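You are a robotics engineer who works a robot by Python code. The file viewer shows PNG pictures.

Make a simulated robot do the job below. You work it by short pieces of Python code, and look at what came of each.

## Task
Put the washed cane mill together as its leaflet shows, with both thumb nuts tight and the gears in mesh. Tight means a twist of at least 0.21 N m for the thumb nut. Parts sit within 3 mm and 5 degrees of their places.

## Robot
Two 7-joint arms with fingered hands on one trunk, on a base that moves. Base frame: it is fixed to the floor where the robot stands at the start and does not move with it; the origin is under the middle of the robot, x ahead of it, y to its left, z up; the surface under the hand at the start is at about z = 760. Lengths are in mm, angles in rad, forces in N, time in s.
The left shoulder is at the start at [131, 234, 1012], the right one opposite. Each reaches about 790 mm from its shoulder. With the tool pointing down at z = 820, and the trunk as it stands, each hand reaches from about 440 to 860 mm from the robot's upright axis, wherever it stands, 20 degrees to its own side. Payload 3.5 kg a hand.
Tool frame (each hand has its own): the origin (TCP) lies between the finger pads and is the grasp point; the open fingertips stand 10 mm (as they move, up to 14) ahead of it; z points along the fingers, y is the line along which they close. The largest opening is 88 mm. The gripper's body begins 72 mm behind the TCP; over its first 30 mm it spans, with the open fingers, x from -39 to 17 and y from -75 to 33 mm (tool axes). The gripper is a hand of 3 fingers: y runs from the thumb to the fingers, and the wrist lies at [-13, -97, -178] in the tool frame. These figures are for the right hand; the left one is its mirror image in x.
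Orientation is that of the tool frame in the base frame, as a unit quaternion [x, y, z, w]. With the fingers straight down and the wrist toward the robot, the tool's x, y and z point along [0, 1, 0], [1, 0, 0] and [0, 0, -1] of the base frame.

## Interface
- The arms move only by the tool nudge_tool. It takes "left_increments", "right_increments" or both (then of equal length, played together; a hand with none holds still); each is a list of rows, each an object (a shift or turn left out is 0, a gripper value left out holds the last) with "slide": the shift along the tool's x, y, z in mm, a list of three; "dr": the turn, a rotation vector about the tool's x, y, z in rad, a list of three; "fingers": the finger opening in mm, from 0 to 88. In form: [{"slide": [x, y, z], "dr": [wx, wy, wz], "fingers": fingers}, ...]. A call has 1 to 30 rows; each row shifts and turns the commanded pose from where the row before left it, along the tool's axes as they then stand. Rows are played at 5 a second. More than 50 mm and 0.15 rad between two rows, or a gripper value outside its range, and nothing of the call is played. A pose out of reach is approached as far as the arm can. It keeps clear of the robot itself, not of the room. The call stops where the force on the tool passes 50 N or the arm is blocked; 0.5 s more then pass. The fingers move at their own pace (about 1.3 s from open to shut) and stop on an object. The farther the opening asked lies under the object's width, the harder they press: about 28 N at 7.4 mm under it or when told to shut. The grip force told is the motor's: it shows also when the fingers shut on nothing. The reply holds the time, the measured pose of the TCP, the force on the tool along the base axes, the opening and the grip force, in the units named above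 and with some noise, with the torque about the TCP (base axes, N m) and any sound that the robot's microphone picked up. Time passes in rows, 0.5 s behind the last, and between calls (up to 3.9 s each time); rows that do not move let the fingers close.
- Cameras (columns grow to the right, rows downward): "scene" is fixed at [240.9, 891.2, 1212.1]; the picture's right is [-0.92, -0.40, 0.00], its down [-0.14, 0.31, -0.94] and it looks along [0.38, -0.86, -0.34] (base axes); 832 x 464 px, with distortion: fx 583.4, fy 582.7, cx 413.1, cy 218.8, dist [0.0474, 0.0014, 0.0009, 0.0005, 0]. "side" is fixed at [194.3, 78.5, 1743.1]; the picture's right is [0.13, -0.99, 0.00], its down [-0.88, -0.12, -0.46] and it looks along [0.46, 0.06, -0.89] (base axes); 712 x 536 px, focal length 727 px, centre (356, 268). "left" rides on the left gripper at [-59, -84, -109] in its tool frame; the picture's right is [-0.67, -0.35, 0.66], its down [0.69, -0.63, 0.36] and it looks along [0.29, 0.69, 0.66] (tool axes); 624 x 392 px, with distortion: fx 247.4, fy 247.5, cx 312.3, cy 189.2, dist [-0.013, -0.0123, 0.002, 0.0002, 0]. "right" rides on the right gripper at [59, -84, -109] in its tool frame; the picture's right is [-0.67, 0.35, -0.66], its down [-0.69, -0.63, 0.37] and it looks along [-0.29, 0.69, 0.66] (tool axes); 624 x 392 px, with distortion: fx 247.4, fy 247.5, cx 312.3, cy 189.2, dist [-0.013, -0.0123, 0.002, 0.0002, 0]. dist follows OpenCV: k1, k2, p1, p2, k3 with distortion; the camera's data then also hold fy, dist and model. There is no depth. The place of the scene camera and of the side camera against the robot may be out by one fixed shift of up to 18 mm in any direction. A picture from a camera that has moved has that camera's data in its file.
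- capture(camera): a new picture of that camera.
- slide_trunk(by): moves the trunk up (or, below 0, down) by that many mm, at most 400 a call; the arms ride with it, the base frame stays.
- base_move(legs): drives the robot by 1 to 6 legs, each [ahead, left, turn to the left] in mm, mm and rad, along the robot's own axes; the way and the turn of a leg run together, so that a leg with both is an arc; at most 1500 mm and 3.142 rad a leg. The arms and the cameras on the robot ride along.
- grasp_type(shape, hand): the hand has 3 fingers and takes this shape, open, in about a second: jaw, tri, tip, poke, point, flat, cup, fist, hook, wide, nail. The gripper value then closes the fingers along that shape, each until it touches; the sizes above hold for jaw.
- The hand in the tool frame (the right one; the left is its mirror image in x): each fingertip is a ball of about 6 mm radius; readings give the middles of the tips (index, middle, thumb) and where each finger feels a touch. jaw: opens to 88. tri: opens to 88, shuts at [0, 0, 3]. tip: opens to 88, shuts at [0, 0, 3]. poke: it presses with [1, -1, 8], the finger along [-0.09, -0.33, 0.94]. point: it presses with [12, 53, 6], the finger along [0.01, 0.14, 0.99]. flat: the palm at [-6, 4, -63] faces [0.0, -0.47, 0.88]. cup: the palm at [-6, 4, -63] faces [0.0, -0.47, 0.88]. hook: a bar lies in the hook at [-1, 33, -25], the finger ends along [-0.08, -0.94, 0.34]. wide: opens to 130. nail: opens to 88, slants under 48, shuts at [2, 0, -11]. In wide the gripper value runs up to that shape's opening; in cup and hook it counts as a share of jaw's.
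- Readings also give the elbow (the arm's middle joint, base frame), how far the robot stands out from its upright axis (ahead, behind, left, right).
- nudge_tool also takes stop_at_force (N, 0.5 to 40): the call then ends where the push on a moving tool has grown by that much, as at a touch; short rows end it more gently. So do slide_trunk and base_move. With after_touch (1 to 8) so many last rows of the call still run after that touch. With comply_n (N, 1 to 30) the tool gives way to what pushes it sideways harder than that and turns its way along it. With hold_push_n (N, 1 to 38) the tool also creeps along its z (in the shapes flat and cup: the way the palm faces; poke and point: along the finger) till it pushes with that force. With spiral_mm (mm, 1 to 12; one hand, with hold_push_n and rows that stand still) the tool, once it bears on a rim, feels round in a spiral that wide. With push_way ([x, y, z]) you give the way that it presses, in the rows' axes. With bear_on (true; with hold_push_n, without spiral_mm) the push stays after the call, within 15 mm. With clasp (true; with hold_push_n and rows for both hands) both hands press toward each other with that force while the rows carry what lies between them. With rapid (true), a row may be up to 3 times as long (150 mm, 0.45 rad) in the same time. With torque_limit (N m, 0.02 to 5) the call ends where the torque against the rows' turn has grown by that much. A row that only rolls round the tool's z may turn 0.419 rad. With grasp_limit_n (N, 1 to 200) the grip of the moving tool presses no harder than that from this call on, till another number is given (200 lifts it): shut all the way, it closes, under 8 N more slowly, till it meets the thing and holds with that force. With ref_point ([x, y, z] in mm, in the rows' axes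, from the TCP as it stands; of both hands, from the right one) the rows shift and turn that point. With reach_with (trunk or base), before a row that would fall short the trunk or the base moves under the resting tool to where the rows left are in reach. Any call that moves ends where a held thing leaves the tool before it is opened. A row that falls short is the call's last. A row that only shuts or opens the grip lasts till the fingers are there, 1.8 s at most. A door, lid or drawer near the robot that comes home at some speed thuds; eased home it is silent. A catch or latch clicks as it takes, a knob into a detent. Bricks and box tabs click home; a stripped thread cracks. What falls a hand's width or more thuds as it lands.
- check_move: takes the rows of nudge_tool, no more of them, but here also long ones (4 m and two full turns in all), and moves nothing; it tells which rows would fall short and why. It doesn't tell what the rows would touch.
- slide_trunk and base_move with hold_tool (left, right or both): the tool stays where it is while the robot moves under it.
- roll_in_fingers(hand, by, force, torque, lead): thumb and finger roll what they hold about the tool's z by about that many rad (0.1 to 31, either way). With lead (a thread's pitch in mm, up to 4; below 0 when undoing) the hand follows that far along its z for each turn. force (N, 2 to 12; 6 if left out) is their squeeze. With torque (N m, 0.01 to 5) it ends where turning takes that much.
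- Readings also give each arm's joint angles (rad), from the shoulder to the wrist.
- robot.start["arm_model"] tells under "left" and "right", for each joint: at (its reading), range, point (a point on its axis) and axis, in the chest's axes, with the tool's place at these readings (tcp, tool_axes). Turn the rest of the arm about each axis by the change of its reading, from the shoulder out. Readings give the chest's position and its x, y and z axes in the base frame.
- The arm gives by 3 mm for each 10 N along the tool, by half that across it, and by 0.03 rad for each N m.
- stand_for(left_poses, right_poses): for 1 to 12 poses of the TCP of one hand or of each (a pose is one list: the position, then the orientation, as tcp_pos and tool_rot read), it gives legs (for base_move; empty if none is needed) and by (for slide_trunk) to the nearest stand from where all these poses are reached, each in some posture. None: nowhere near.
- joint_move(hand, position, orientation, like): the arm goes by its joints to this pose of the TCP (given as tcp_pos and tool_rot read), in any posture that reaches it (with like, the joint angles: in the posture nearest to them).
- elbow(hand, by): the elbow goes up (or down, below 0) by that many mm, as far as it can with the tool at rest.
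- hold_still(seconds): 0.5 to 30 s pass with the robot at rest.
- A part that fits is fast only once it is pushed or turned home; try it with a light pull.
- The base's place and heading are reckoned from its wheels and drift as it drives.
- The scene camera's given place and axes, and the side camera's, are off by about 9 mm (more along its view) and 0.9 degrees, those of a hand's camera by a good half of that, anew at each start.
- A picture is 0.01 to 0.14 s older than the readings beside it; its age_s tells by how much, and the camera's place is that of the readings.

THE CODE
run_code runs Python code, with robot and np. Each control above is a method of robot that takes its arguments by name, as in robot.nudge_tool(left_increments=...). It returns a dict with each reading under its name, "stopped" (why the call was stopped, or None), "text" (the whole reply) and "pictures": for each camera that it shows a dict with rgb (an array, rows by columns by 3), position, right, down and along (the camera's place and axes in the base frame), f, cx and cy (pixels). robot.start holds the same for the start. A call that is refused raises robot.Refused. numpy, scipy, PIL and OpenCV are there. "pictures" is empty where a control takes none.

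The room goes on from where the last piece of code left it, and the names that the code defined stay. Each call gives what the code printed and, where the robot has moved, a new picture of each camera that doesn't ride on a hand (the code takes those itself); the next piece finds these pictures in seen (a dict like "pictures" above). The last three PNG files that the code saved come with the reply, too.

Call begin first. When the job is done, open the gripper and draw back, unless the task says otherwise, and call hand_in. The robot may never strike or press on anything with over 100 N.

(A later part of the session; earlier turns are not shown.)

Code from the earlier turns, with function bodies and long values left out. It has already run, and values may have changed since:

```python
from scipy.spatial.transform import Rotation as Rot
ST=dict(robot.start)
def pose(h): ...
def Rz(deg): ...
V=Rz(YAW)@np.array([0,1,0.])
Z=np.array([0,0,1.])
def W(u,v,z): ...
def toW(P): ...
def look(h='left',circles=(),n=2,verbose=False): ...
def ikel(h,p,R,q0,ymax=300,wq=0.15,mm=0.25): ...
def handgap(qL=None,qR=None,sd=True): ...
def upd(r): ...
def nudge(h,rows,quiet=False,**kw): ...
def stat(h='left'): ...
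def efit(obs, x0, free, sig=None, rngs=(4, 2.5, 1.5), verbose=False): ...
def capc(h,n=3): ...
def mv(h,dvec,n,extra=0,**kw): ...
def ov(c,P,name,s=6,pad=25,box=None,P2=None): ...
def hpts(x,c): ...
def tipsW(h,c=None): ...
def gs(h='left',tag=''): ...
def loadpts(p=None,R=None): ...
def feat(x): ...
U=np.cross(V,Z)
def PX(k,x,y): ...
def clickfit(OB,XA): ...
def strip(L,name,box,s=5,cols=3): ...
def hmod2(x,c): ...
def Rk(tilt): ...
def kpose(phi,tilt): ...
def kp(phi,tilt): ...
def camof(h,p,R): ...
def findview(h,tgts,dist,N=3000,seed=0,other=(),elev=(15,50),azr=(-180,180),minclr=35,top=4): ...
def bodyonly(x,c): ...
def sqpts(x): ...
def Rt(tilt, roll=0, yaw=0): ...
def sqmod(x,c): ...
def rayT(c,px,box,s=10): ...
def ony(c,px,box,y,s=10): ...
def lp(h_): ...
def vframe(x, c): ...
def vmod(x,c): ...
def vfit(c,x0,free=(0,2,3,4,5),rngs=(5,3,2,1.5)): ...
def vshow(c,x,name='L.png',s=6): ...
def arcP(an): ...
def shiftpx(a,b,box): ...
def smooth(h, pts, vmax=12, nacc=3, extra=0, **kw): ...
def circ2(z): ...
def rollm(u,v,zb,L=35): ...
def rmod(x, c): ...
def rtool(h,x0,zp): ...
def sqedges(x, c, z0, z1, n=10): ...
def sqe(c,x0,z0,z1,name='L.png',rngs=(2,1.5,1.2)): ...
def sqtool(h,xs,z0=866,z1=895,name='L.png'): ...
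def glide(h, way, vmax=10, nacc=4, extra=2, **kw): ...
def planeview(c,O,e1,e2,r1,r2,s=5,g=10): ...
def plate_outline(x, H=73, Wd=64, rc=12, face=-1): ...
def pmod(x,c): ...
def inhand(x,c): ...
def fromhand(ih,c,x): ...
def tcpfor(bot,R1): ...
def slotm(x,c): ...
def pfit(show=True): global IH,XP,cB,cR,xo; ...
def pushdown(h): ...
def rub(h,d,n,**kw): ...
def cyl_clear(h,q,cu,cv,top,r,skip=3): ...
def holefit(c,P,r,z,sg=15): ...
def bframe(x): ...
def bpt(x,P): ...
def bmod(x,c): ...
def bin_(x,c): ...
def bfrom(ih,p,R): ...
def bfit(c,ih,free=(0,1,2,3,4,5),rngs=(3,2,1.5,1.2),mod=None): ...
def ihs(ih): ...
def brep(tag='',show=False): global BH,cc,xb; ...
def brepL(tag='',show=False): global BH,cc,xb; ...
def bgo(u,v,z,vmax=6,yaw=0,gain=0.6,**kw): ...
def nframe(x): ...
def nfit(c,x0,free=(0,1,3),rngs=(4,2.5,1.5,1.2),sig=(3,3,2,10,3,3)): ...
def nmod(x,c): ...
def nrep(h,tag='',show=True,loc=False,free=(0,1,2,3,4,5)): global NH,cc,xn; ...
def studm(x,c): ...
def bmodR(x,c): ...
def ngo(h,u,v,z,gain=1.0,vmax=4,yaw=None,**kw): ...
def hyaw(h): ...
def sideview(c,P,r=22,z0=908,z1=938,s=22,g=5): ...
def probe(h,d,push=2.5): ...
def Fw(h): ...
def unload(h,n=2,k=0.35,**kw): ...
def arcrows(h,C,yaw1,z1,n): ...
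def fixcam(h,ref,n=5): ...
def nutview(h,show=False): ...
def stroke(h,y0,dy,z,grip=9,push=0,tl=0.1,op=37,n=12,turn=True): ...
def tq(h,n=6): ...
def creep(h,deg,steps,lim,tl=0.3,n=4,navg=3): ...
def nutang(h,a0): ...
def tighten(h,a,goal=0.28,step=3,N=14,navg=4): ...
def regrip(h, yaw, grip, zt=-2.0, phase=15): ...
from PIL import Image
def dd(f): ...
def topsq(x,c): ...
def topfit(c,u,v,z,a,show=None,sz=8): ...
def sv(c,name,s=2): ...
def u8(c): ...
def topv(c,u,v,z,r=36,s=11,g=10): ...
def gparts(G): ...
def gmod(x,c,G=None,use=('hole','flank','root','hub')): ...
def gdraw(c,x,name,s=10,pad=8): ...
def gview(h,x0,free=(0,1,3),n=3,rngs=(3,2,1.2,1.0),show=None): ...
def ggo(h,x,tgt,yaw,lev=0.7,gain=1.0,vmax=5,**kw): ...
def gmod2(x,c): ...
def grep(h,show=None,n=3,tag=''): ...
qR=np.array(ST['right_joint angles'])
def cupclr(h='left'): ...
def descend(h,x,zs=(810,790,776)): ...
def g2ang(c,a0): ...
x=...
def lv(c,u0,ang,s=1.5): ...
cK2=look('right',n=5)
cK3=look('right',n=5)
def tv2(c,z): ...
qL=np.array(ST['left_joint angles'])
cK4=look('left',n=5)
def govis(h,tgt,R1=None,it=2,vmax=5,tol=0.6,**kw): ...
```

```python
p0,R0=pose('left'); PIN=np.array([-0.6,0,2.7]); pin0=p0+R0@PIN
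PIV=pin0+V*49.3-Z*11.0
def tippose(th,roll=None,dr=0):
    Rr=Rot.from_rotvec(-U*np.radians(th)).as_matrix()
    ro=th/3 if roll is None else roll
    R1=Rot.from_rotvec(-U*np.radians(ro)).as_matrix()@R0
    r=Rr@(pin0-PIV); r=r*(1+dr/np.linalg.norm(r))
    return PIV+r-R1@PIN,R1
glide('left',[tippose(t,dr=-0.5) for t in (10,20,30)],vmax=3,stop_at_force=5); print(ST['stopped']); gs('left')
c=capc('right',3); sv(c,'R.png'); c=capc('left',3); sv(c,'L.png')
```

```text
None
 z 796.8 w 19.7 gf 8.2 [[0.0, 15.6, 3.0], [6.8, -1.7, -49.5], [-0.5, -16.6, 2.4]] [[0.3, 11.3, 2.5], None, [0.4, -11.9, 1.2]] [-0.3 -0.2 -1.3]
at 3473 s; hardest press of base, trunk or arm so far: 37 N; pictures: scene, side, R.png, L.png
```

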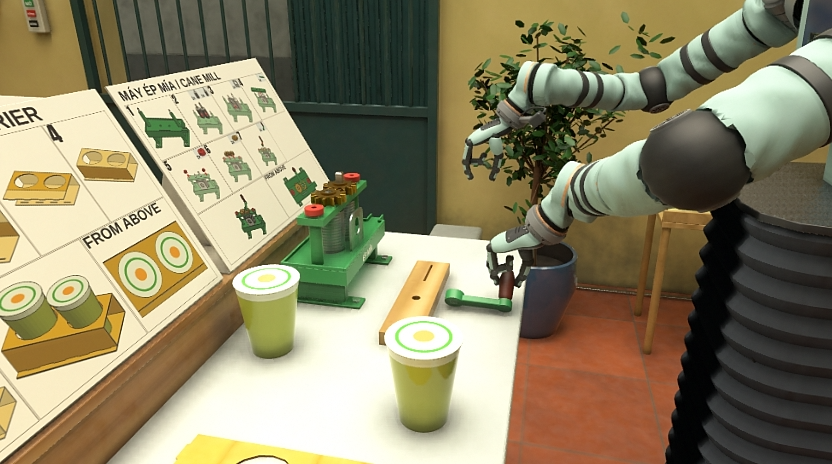

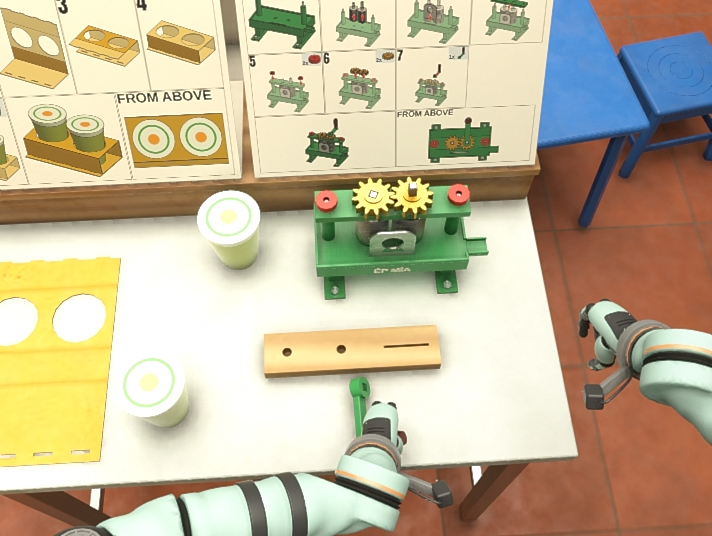

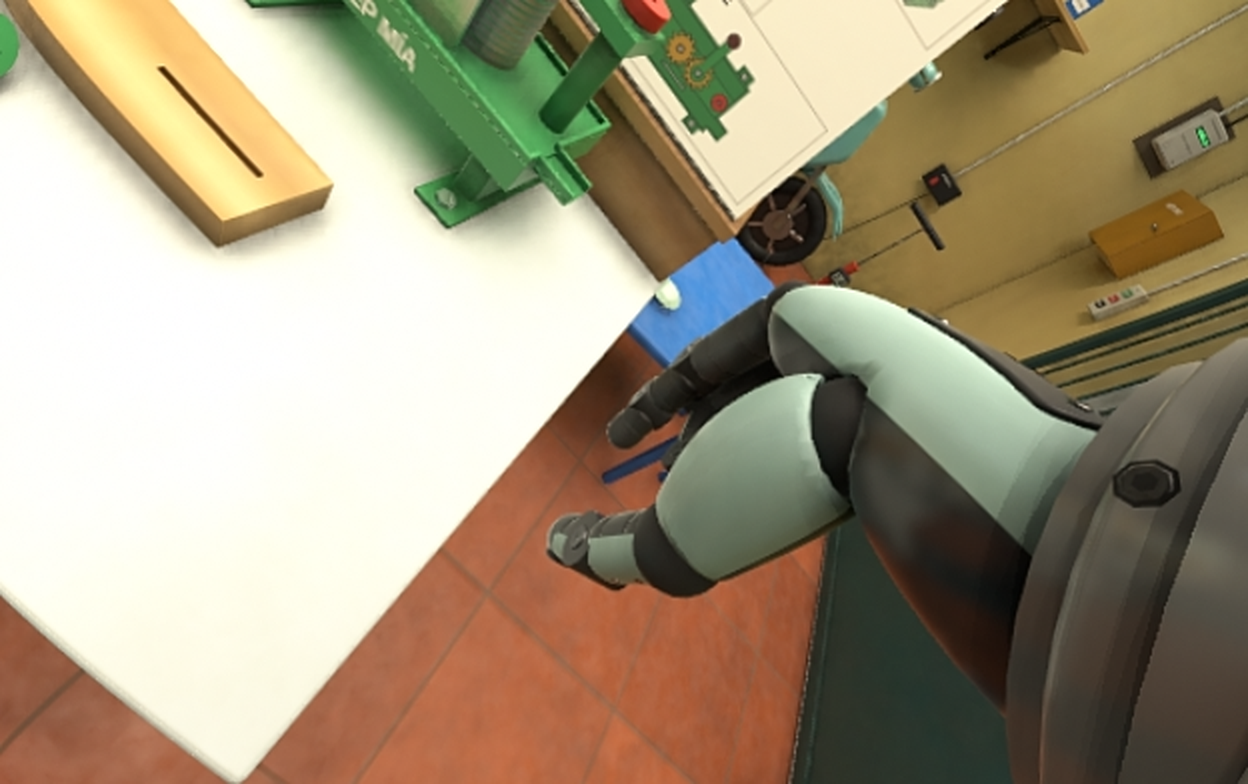

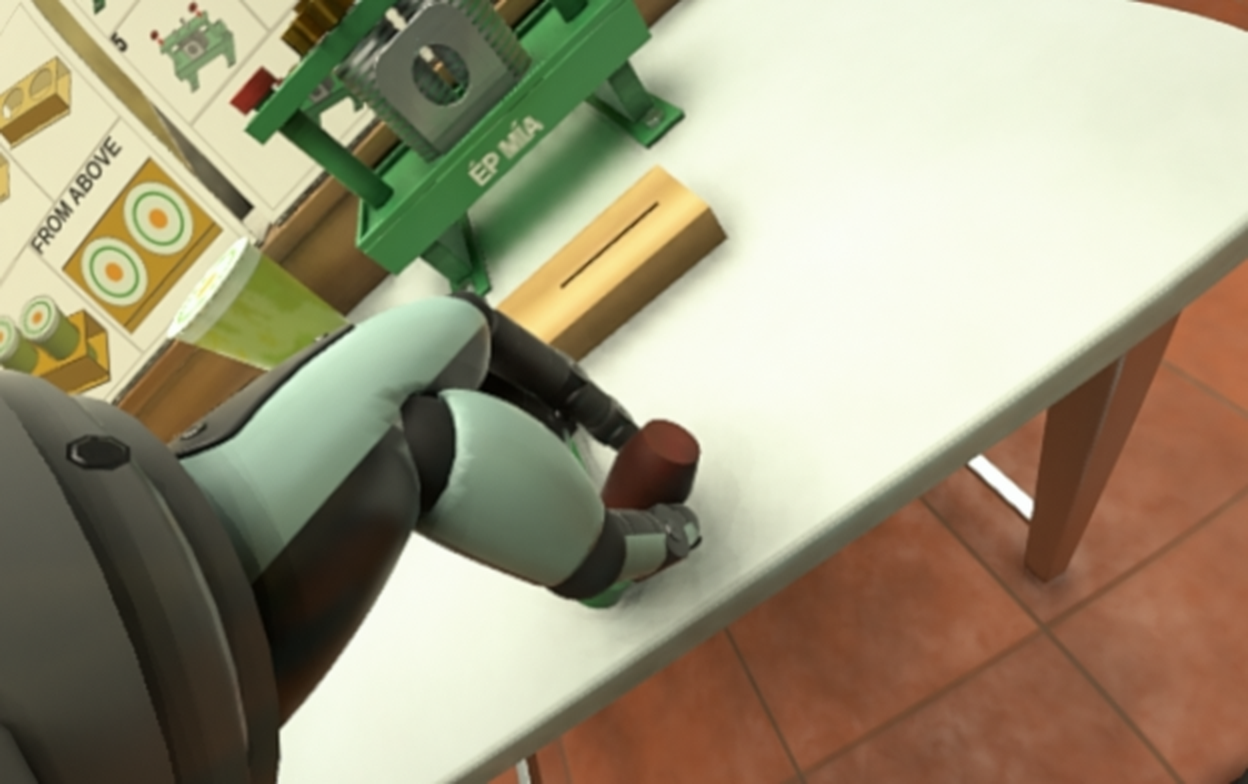

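```python
glide('left',[tippose(t,dr=-0.8) for t in (40,50,60)],vmax=3,stop_at_force=5); print(ST['stopped']); gs('left')
cS=robot.capture(camera='scene'); 
c=capc('left',3); sv(c,'R.png')
if not ST['stopped']:
    glide('left',[tippose(t,dr=-1.0) for t in (70,80,88)],vmax=3,stop_at_force=4); print(ST['stopped']); gs('left')
c=capc('left',3); sv(c,'L.png')
```

```text
None
 z 809.0 w 19.5 gf 8.6 [[0.6, 14.2, 2.5], [6.8, -1.7, -49.5], [-0.5, -16.6, 2.4]] [[-0.4, 11.5, 2.9], None, [0.7, -11.5, 1.7]] [-0.1  0.2 -1.1] 
None
 z 812.6 w 17.9 gf 7.8 [[0.4, 13.4, 2.4], [6.8, -1.7, -49.5], [-1.3, -15.9, 1.9]] [[0.7, 9.6, 2.9], None, [-0.2, -12.0, 0.9]] [ 0.2  0.2 -1.1]
at 3480 s; hardest press of base, trunk or arm so far: 37 N; pictures: scene, side, R.png, L.png
```

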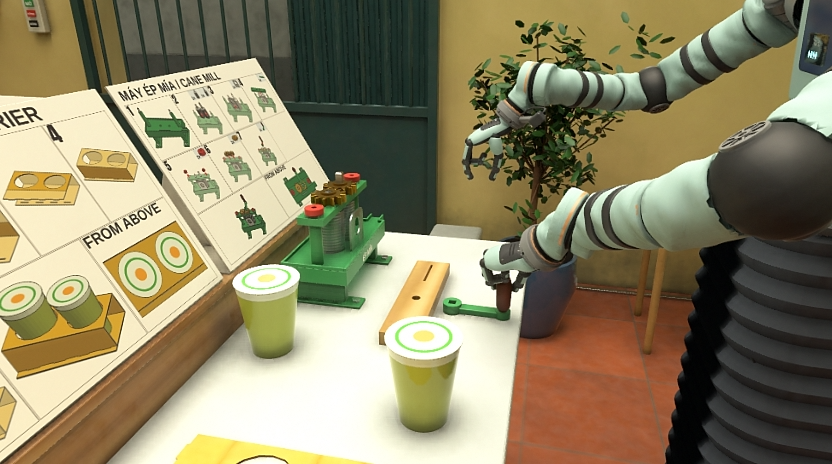

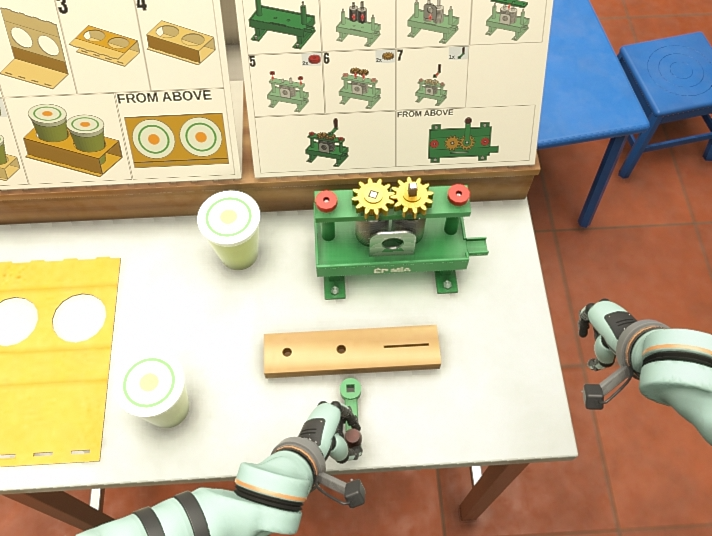

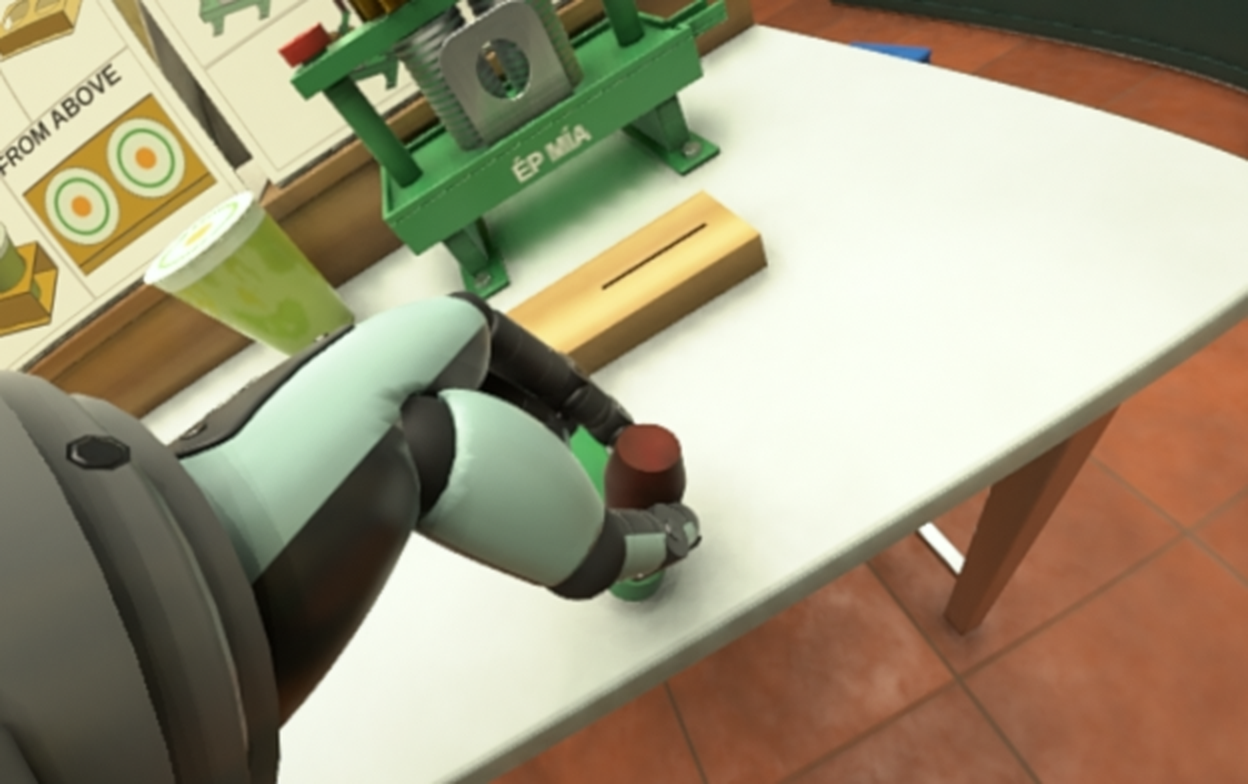

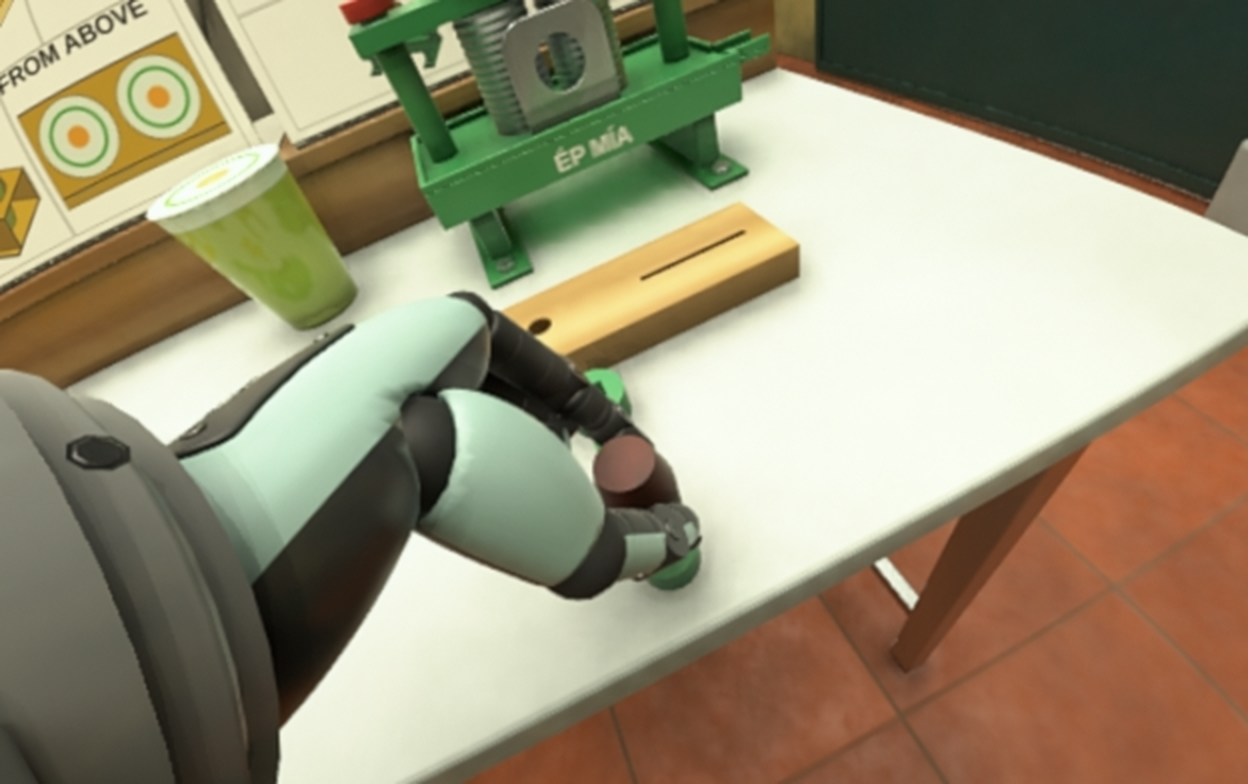

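```python
mv('left',-Z*5+V*1.5,5,extra=2,stop_at_force=1.6); print(bool(ST['stopped'])); gs('left')
nudge('left',[{'fingers':44},{},{}]); print(ST['stopped'])
p,R=pose('left'); glide('left',[(p+Z*25+V*12,R),(p+Z*55+V*15,R)],vmax=6,stop_at_force=2.5); print(ST['stopped'])
glide('left',[(W(-245,125,865),Rt(0,0,0))],vmax=10); print(ST['stopped'])
cK5=look('left',n=5); print(cK5['dx'])
glide('left',[(W(-290,150,850),Rt(0,15,-15))],vmax=10); print(ST['stopped'])
cK6=look('left',n=5); print(cK6['dx'])
def tv3(c,z): return planeview(u8(c),W(0,0,z),-V,-U,(-100,-30),(190,320),s=7,g=10)
Image.fromarray(np.hstack([tv3(cK5,770.4),tv3(cK6,770.4)])).save('R.png'); sv(cK6,'L.png')
qL=np.array(ST['left_joint angles'])
for yaw in (-45,-70,-88):
    q,e,el=ikel('left',W(-255,67,771),Rt(0,0,yaw),qL,ymax=460); print(yaw,q.round(2),e,el,min(cyl_clear('left',q,-223,324,872,45,skip=0)))
```

```text
True
 z 812.3 w 17.8 gf 8.0 [[0.4, 13.4, 2.4], [6.8, -1.7, -49.5], [-1.3, -15.9, 1.9]] [[0.7, 9.6, 3.2], None, [0.4, -12.7, 2.7]] [ 0.2  0.2 -1.1] stopped in row 3 (left hand): the force on the tool changed by as much as was asked; the commanded pose now lies on the row's line, as far along as the tool got
left t=3482.7 p [438.98 113.31 812.2 ] yaw/pitch/roll [ 10.    -0.13 -29.35] F [ 1.2  -0.06  0.1 ] T [-0.01  0.   -0.04] w 43.7 gf 0.1  
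None
None
None
[-0.87  0.81 -0.17 -0.   -0.   -0.  ]
None
[ 0.45  0.63 -0.04 -0.    0.    0.  ]
-45 [ 1.22  0.63 -1.82  1.29  1.   -0.3   0.76] 0.0 [ 319.  336. 1139.] 119
-70 [ 1.41  0.5  -2.21  1.08  0.12  0.36  1.29] 0.0 [ 341.  289. 1169.] 92
-88 [ 1.37  0.42 -2.2   0.84 -0.12  0.74  1.09] 0.0 [ 339.  270. 1151.] 84
at 3492 s; hardest press of base, trunk or arm so far: 37 N; pictures: scene, side, R.png, L.png
```

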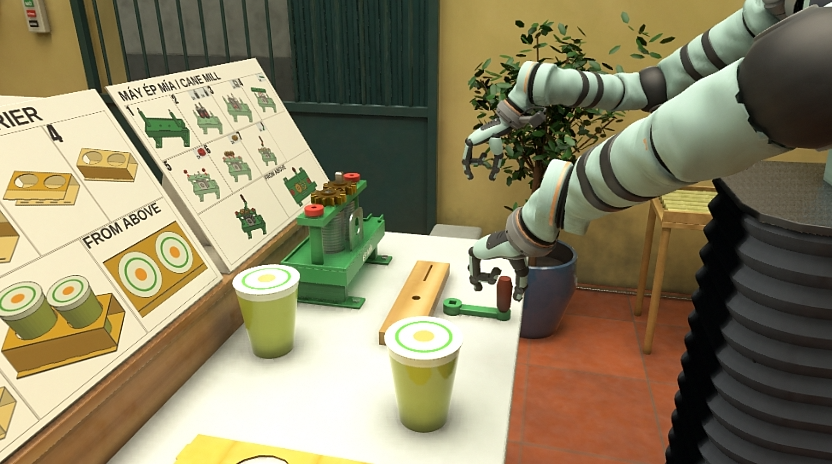

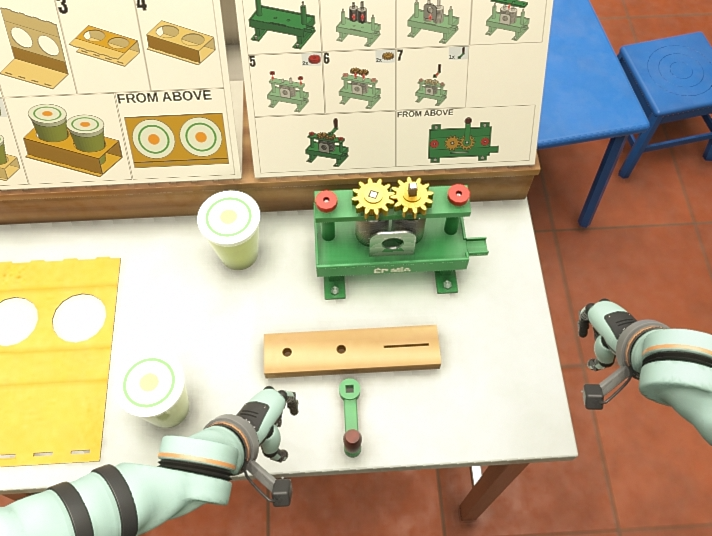

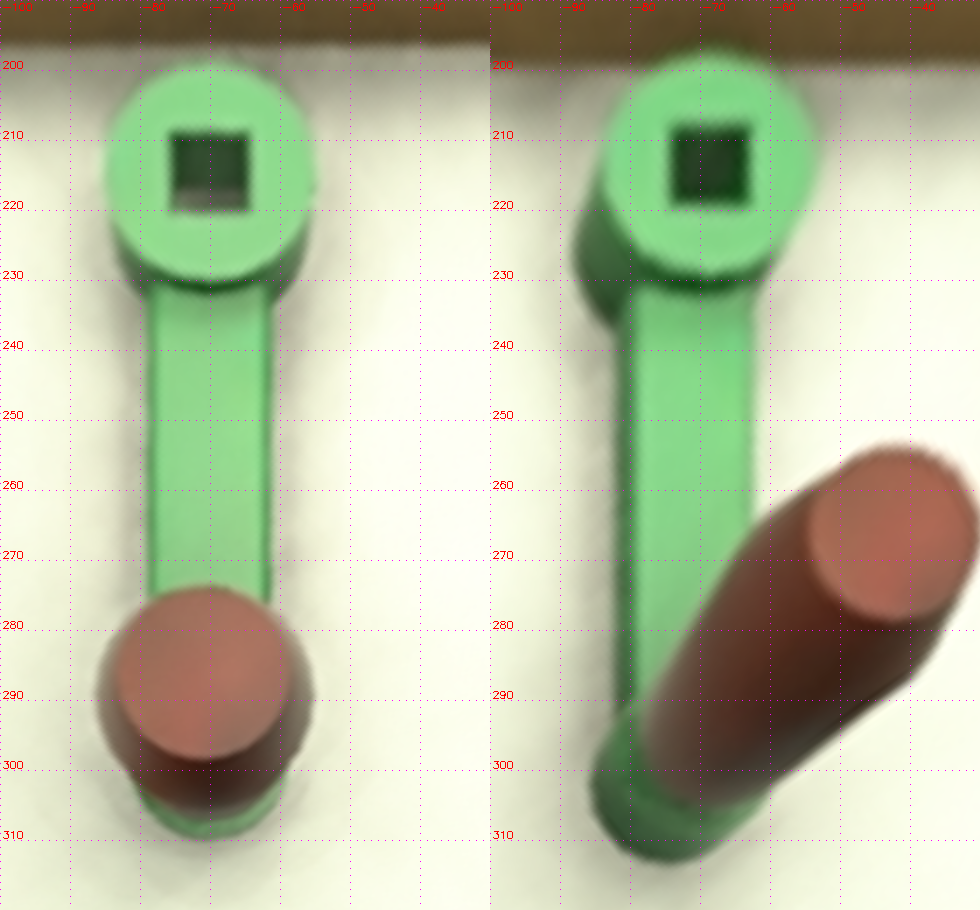

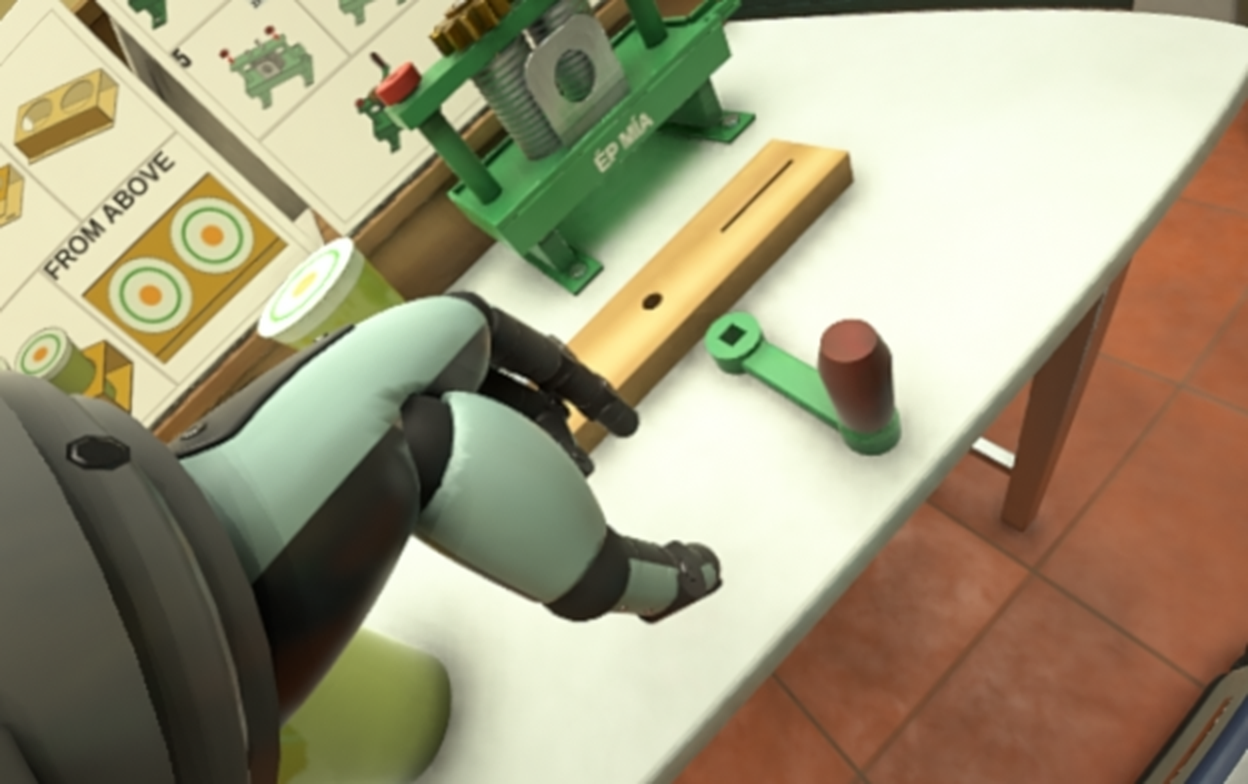

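```python
KP=np.array([11.6,14.26,15.84,8.6,10.0,80.2,67.0,8.6,12.0])  # hole, hub r, hub h, arm half width, arm h, throw, top s, top r, fat r
KUSE=['hole','hub','arm','top','sil']
def kmod(x,c):
    K=x[6:15] if len(x)>6 else KP
    a,rh,th,hw,ta,L,st,rt,rf=K
    O,Rm=bframe(x); im=c['rgb'].astype(float); cam=Rm.T@(np.array(c['position'])-O)
    out=[]; T=lambda P:O+np.array(P)@Rm.T
    if 'hole' in KUSE:
        for k in range(4):
            out.append((T([Rz(90*k)@np.array([a/2,t*a/2,th]) for t in np.linspace(-.7,.7,6)]),im,12))
    if 'hub' in KUSE:
        t=np.radians(np.linspace(50,310,27)); out.append((T(np.c_[rh*np.cos(t),rh*np.sin(t),th+0*t]),im,14))
        a0=np.arctan2(cam[1],cam[0])
        if np.hypot(*cam[:2])/cam[2]>0.5:
            t=a0+np.radians(np.linspace(-70,70,15)); t=t[np.abs(np.angle(np.exp(1j*t)))>0.9]
            if len(t)>2: out.append((T(np.c_[rh*np.cos(t),rh*np.sin(t),0*t]),im,14))
    if 'arm' in KUSE:
        xs=np.linspace(20,62,12)
        for s in (1,-1):
            near=s*cam[1]>hw+10
            out.append((T(np.c_[xs,s*hw+0*xs,(0 if near else ta-0.5)+0*xs]),im,14))
    if 'top' in KUSE:
        t=np.radians(np.arange(0,360,20)); out.append((T(np.c_[L+rt*np.cos(t),rt*np.sin(t),st+0*t]),im,14))
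    if 'sil' in KUSE:
        d=cam[:2]-np.array([L,0]); D=np.hypot(*d); a0=np.arctan2(d[1],d[0])
        if D>45:
            for s in (1,-1):
                zs=np.linspace(23,50,8); r=10.5+(rf-10.5)*(zs-19)/35
                an=a0+s*np.arccos(np.clip((r-(rf-10.5)/35*(zs-cam[2])*1)/D,-1,1))
                out.append((T(np.c_[L+r*np.cos(an),r*np.sin(an),zs]),im,14))
    return out
x0=np.r_[-216.5,70,760.4,180,0,0,KP]
x,E=efit([(cK5,kmod),(cK6,kmod)],x0,[0,1,3],rngs=(3,2,1.2),verbose=True); print(x.round(2))
x,E=efit([(cK5,kmod),(cK6,kmod)],x,[0,1,3,6,7,8,9,11,12,13,14],rngs=(2,1.5,1.0),verbose=True); print(x.round(2))
def kdraw(c,x,name,s=7,pad=20): ov(c,np.vstack([m[0] for m in kmod(x,c)]),name,s=s,pad=pad)
kdraw(cK6,x,'L.png',s=9); XC=x.copy()
glide('left',[(W(-270,160,900),Rt(0,0,-10)),(W(-170,230,985),Rt(0,0,-10))],vmax=12); print(ST['stopped'])
upd(robot.grasp_type(shape='tri',hand='right')); nudge('right',[{'fingers':40},{},{}],quiet=True)
qR=np.array(ST['right_joint angles']); qL=np.array(ST['left_joint angles'])
for yaw in (-5,20,50,80):
    q,e,el=ikel('right',W(-290,70,811),Rt(0,0,yaw),qR,ymax=460); print(yaw,q.round(2),e,el,round(handgap(qL,q,sd=False)))
q,e,el=ikel('right',W(-270,110,770),Rt(0,0,0),qR,ymax=460); print(q.round(2),e,el,round(handgap(qL,q,sd=False)))
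```

```text
Traceback (most recent call last):
  File "code535", line 33, in <module>
    x,E=efit([(cK5,kmod),(cK6,kmod)],x0,[0,1,3],rngs=(3,2,1.2),verbose=True); print(x.round(2))
        ~~~~^^^^^^^^^^^^^^^^^^^^^^^^^^^^^^^^^^^^^^^^^^^^^^^^^^^^^^^^^^^^^^^^
  File "code316", line 27, in efit
    s=least_squares(res,x[free],loss='soft_l1',f_scale=0.3,x_scale=1.0); x[free]=s.x
  File "code316", line 23, in res
    for (pts,ch,sg),(e,nn,ok) in zip(mod(y,c),m): r.append((((proj(c,pts)-e)*nn).sum(1))[ok])
                                                              ~~~~~~~~~~~^~
ValueError: operands could not be broadcast together with shapes (12,2) (4,2)
at 3492 s; hardest press of base, trunk or arm so far: 37 N; pictures: none, as the robot has not moved
```

```python
KREF=[None]
def kmod(x,c):
    K=x[6:15] if len(x)>6 else KP
    a,rh,th,hw,ta,L,st,rt,rf=K
    O,Rm=bframe(x); im=c['rgb'].astype(float)
    if 'kcam' not in c:
        c['kcam']=Rm.T@(np.array(c['position'])-O)
    cam=c['kcam']
    out=[]; T=lambda P:O+np.array(P)@Rm.T
    if 'hole' in KUSE:
        for k in range(4):
            out.append((T([Rz(90*k)@np.array([a/2,t*a/2,th]) for t in np.linspace(-.7,.7,6)]),im,12))
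    if 'hub' in KUSE:
        t=np.radians(np.linspace(50,310,27)); out.append((T(np.c_[rh*np.cos(t),rh*np.sin(t),th+0*t]),im,14))
        a0=np.arctan2(cam[1],cam[0])
        if np.hypot(*cam[:2])/cam[2]>0.5:
            t=a0+np.radians(np.linspace(-70,70,15)); t=t[np.abs(np.angle(np.exp(1j*t)))>0.9]
            t=t[np.sin(t)*np.sign(np.sin(a0))>0]
            if len(t)>2: out.append((T(np.c_[rh*np.cos(t),rh*np.sin(t),0*t]),im,14))
    if 'arm' in KUSE:
        xs=np.linspace(20,62,12)
        for s in (1,-1):
            near=s*cam[1]>18
            out.append((T(np.c_[xs,s*hw+0*xs,(0 if near else ta-0.5)+0*xs]),im,14))
    if 'top' in KUSE:
        t=np.radians(np.arange(0,360,20)); out.append((T(np.c_[L+rt*np.cos(t),rt*np.sin(t),st+0*t]),im,14))
    if 'sil' in KUSE:
        d=cam[:2]-np.array([80.2,0]); D=np.hypot(*d); a0=np.arctan2(d[1],d[0])
        if D>45:
            for s in (1,-1):
                zs=np.linspace(23,50,8); r=10.5+(rf-10.5)*(zs-19)/35
                an=a0+s*np.arccos(np.clip((r-(rf-10.5)/35*(zs-cam[2])*1)/D,-1,1))
                out.append((T(np.c_[L+r*np.cos(an),r*np.sin(an),zs]),im,14))
    return out
x0=np.r_[-216.5,70,760.4,180,0,0,KP]
x,E=efit([(cK5,kmod),(cK6,kmod)],x0,[0,1,3],rngs=(3,2,1.2),verbose=True); print(x.round(2))
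x,E=efit([(cK5,kmod),(cK6,kmod)],x,[0,1,3,6,7,8,9,11,12,13,14],rngs=(2,1.5,1.0),verbose=True); print(x.round(2))
def kdraw(c,x,name,s=7,pad=20): ov(c,np.vstack([m[0] for m in kmod(x,c)]),name,s=s,pad=pad)
kdraw(cK6,x,'L.png',s=9); XC=x.copy()
glide('left',[(W(-270,160,900),Rt(0,0,-10)),(W(-170,230,985),Rt(0,0,-10))],vmax=12); print(ST['stopped'])
upd(robot.grasp_type(shape='tri',hand='right')); nudge('right',[{'fingers':40},{},{}],quiet=True)
qR=np.array(ST['right_joint angles']); qL=np.array(ST['left_joint angles'])
for yaw in (-5,20,50,80):
    q,e,el=ikel('right',W(-290,70,811),Rt(0,0,yaw),qR,ymax=460); print(yaw,q.round(2),e,el,round(handgap(qL,q,sd=False)))
q,e,el=ikel('right',W(-270,110,770),Rt(0,0,0),qR,ymax=460); print(q.round(2),e,el,round(handgap(qL,q,sd=False)))
```

```text
n 181 med 0.28
[-217.72   70.45  760.4   179.97    0.      0.     11.6    14.26   15.84    8.6    10.     80.2    67.      8.6    12.  ]
n 190 med 0.11
[-216.81   70.13  760.4   179.9     0.      0.     11.12   15.12   14.11    8.99   10.     80.56   65.97    8.99   12.42]
None
-5 [ 1.05 -0.01 -1.29  1.07  0.74 -1.53  1.97] 0.0 [ 283. -165. 1060.] 124
20 [ 1.07  0.14 -1.35  1.2   0.74 -1.19  1.51] 0.0 [ 298. -205. 1069.] 146
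50 [ 0.99  0.19 -1.2   1.16  0.96 -0.9   0.59] 0.0 [ 291. -226. 1056.] 161
80 [ 1.03  0.13 -1.11  0.92  1.59 -0.94 -0.41] 0.0 [ 297. -207. 1066.] 162
[ 1.19 -0.31 -1.57  0.41  0.87 -1.01  1.73] 0.0 [ 254.  -75. 1086.] 123
at 3500 s; hardest press of base, trunk or arm so far: 37 N; pictures: scene, side, L.png
```

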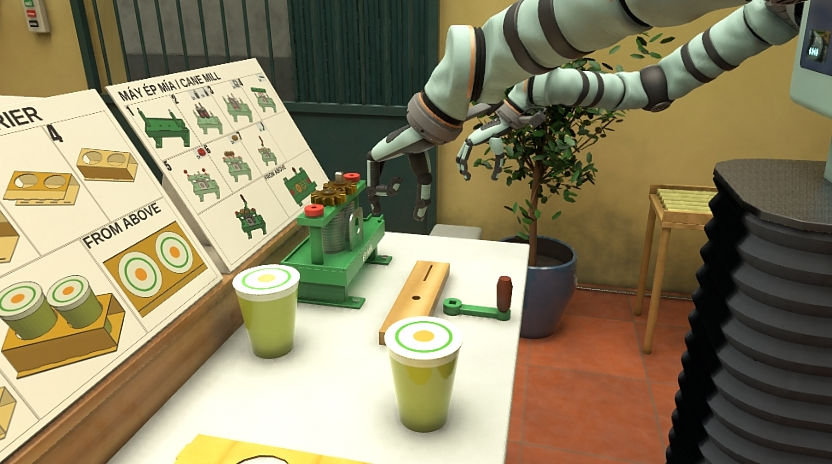

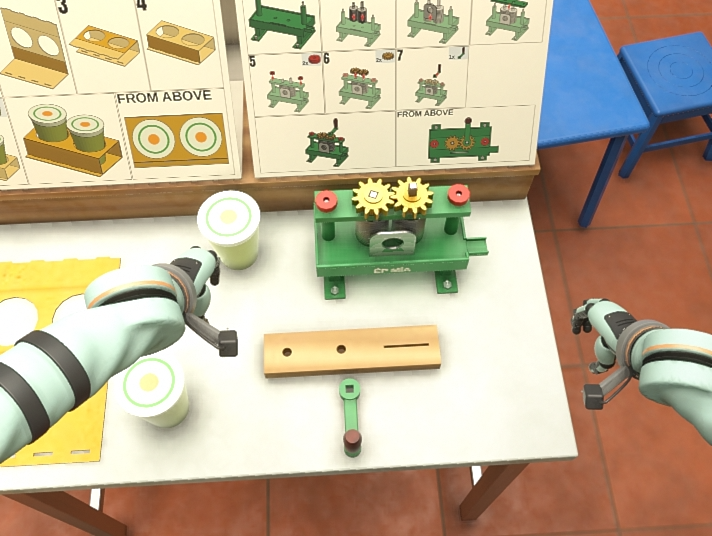

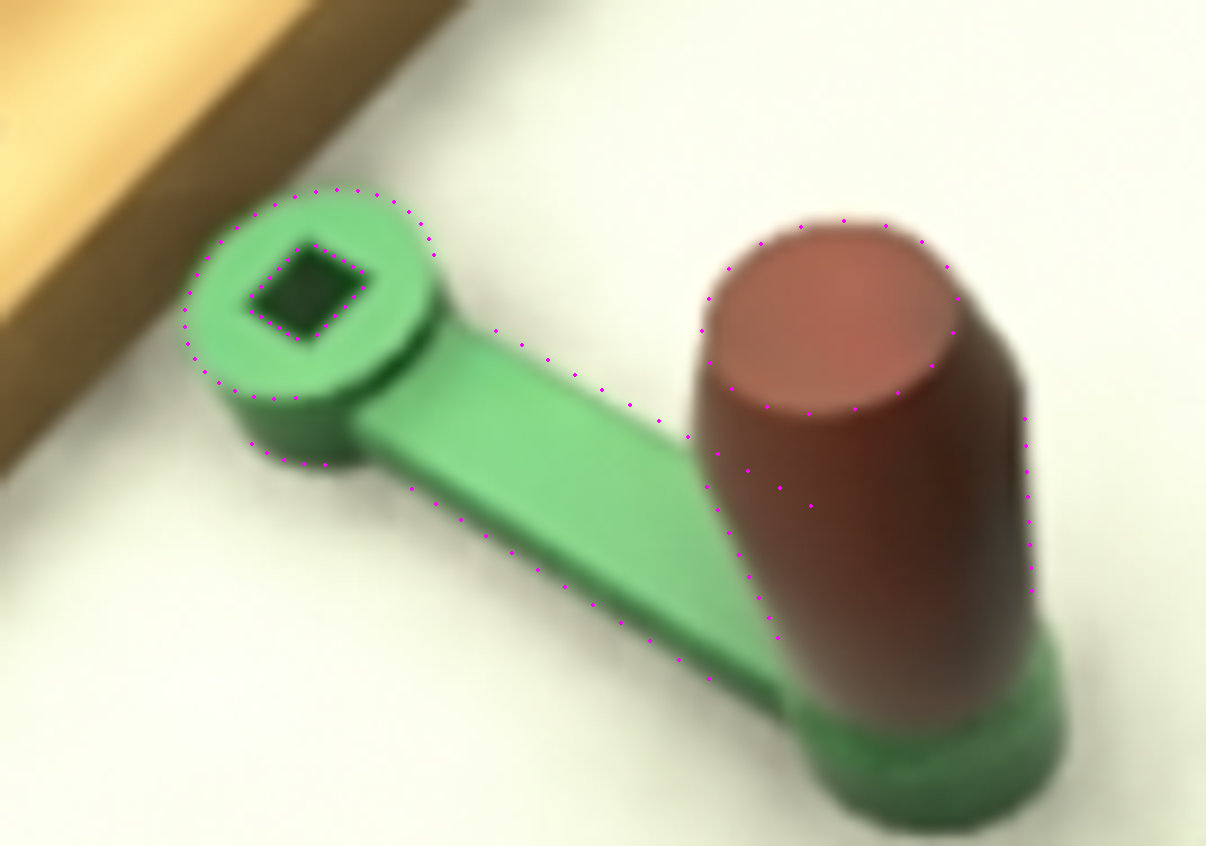

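```python
KP=XC[6:15].copy(); KP[0]=11.3
def kview(h,x0,free=(0,1,3),n=3,rngs=(4,2.5,1.5,1.0),show=None):
    c=look(h,n=n)
    x,E=efit([(c,kmod)],np.array(x0[:6],float),list(free),rngs=rngs)
    if show: kdraw(c,x,show)
    return x,len(E[0]),c
glide('right',[(W(-280,-60,900),Rt(0,0,0)),(W(-297,70,862),Rt(0,0,0))],vmax=14); print(ST['stopped']); stat('right')
x,n_,c=kview('right',XC,show='R.png'); hp=toW(bpt(x,[KP[5],0,48])[0]); print(x.round(1),hp.round(1),n_,toW(c['tv'][0]).round(1))
```

```text
None
right B [476.9  99.1 861.8] q [ 0.86 -0.02 -0.96  1.32  0.59 -1.78  1.74] elb [ 254. -176. 1023.] clr (np.float64(59.330903374234026), 'crankT') w 40.1 
[-216.1   71.1  760.4  179.8    0.     0. ] [-296.6   71.3  808.4] 105 [-297.6   71.8  861.4]
at 3505 s; hardest press of base, trunk or arm so far: 37 N; pictures: scene, side, R.png
```

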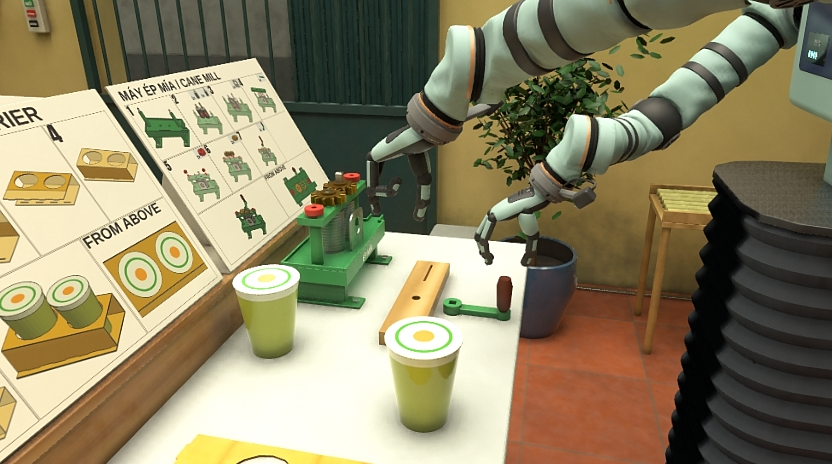

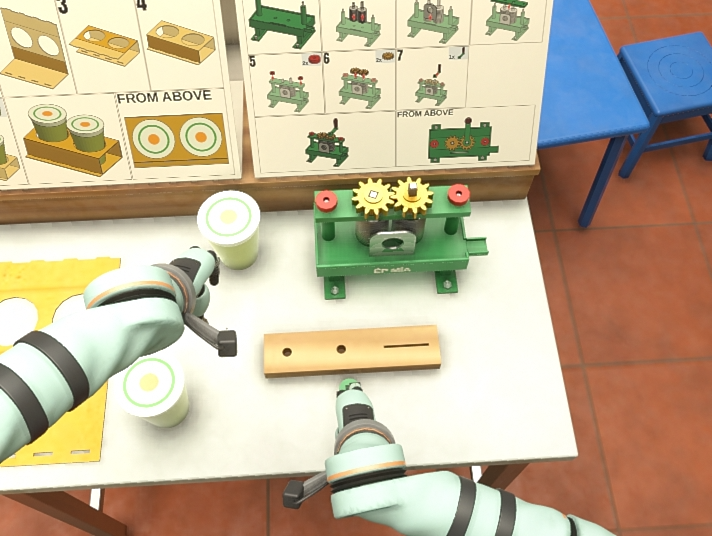

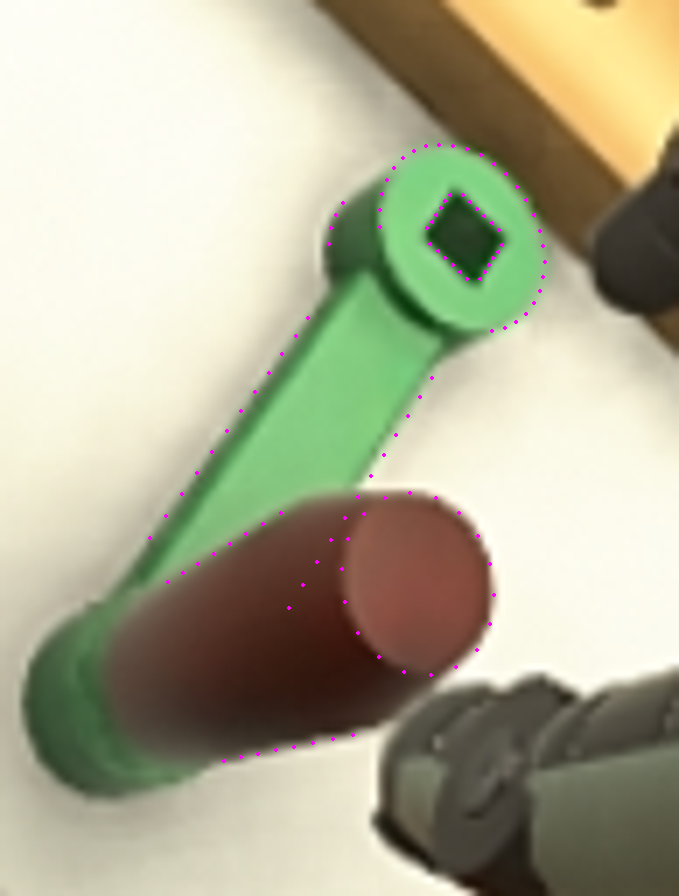

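```python
c=govis('right',(hp[0]-0.3,hp[1],835),it=1)
c=govis('right',(hp[0]-0.3,hp[1],811),stop_at_force=2,vmax=4)
if not ST['stopped']:
    nudge('right',[{'fingers':0},{},{},{}],grasp_limit_n=9); gs('right')
    p,R=pose('right'); w=toW(p)
    glide('right',[(W(w[0]+3,w[1]-25,w[2]),Rt(0,0,19)),(W(w[0]+8,w[1]-45,w[2]),Rt(0,0,36))],vmax=4,stop_at_force=5); print(ST['stopped']); gs('right')
    c=capc('right',3); sv(c,'R.png')
```

```text
at [-297.    71.5  835.7] F [-0.1 -0.  -0. ]
at [-298.    72.2  809.8] F [-0.1  0.1 -0.1]
right t=3515.0 p [434.08 121.28 808.3 ] yaw/pitch/roll [10.12 -0.39 -0.13] F [ 0.29 -0.12 -0.7 ] T [ 0.03 -0.02  0.01] w 16.1 gf 7.6  
 z 808.3 w 16.1 gf 7.6 [[7.3, 12.1, 3.8], [-6.6, 14.7, 2.8], [-0.5, -15.8, 1.5]] [[4.3, 8.5, 3.0], [-6.1, 10.6, 3.2], [-0.9, -12.4, 2.4]] [0.2 0.2 0.2] 
None
 z 808.9 w 15.5 gf 8.7 [[7.3, 10.8, 2.9], [-7.1, 14.1, 3.4], [0.6, -15.5, 3.1]] [[3.3, 7.7, 3.5], [-7.2, 11.6, 3.4], [-0.5, -11.4, 1.7]] [-0.2 -0.  -0. ]
at 3519 s; hardest press of base, trunk or arm so far: 37 N; pictures: scene, side, R.png
```

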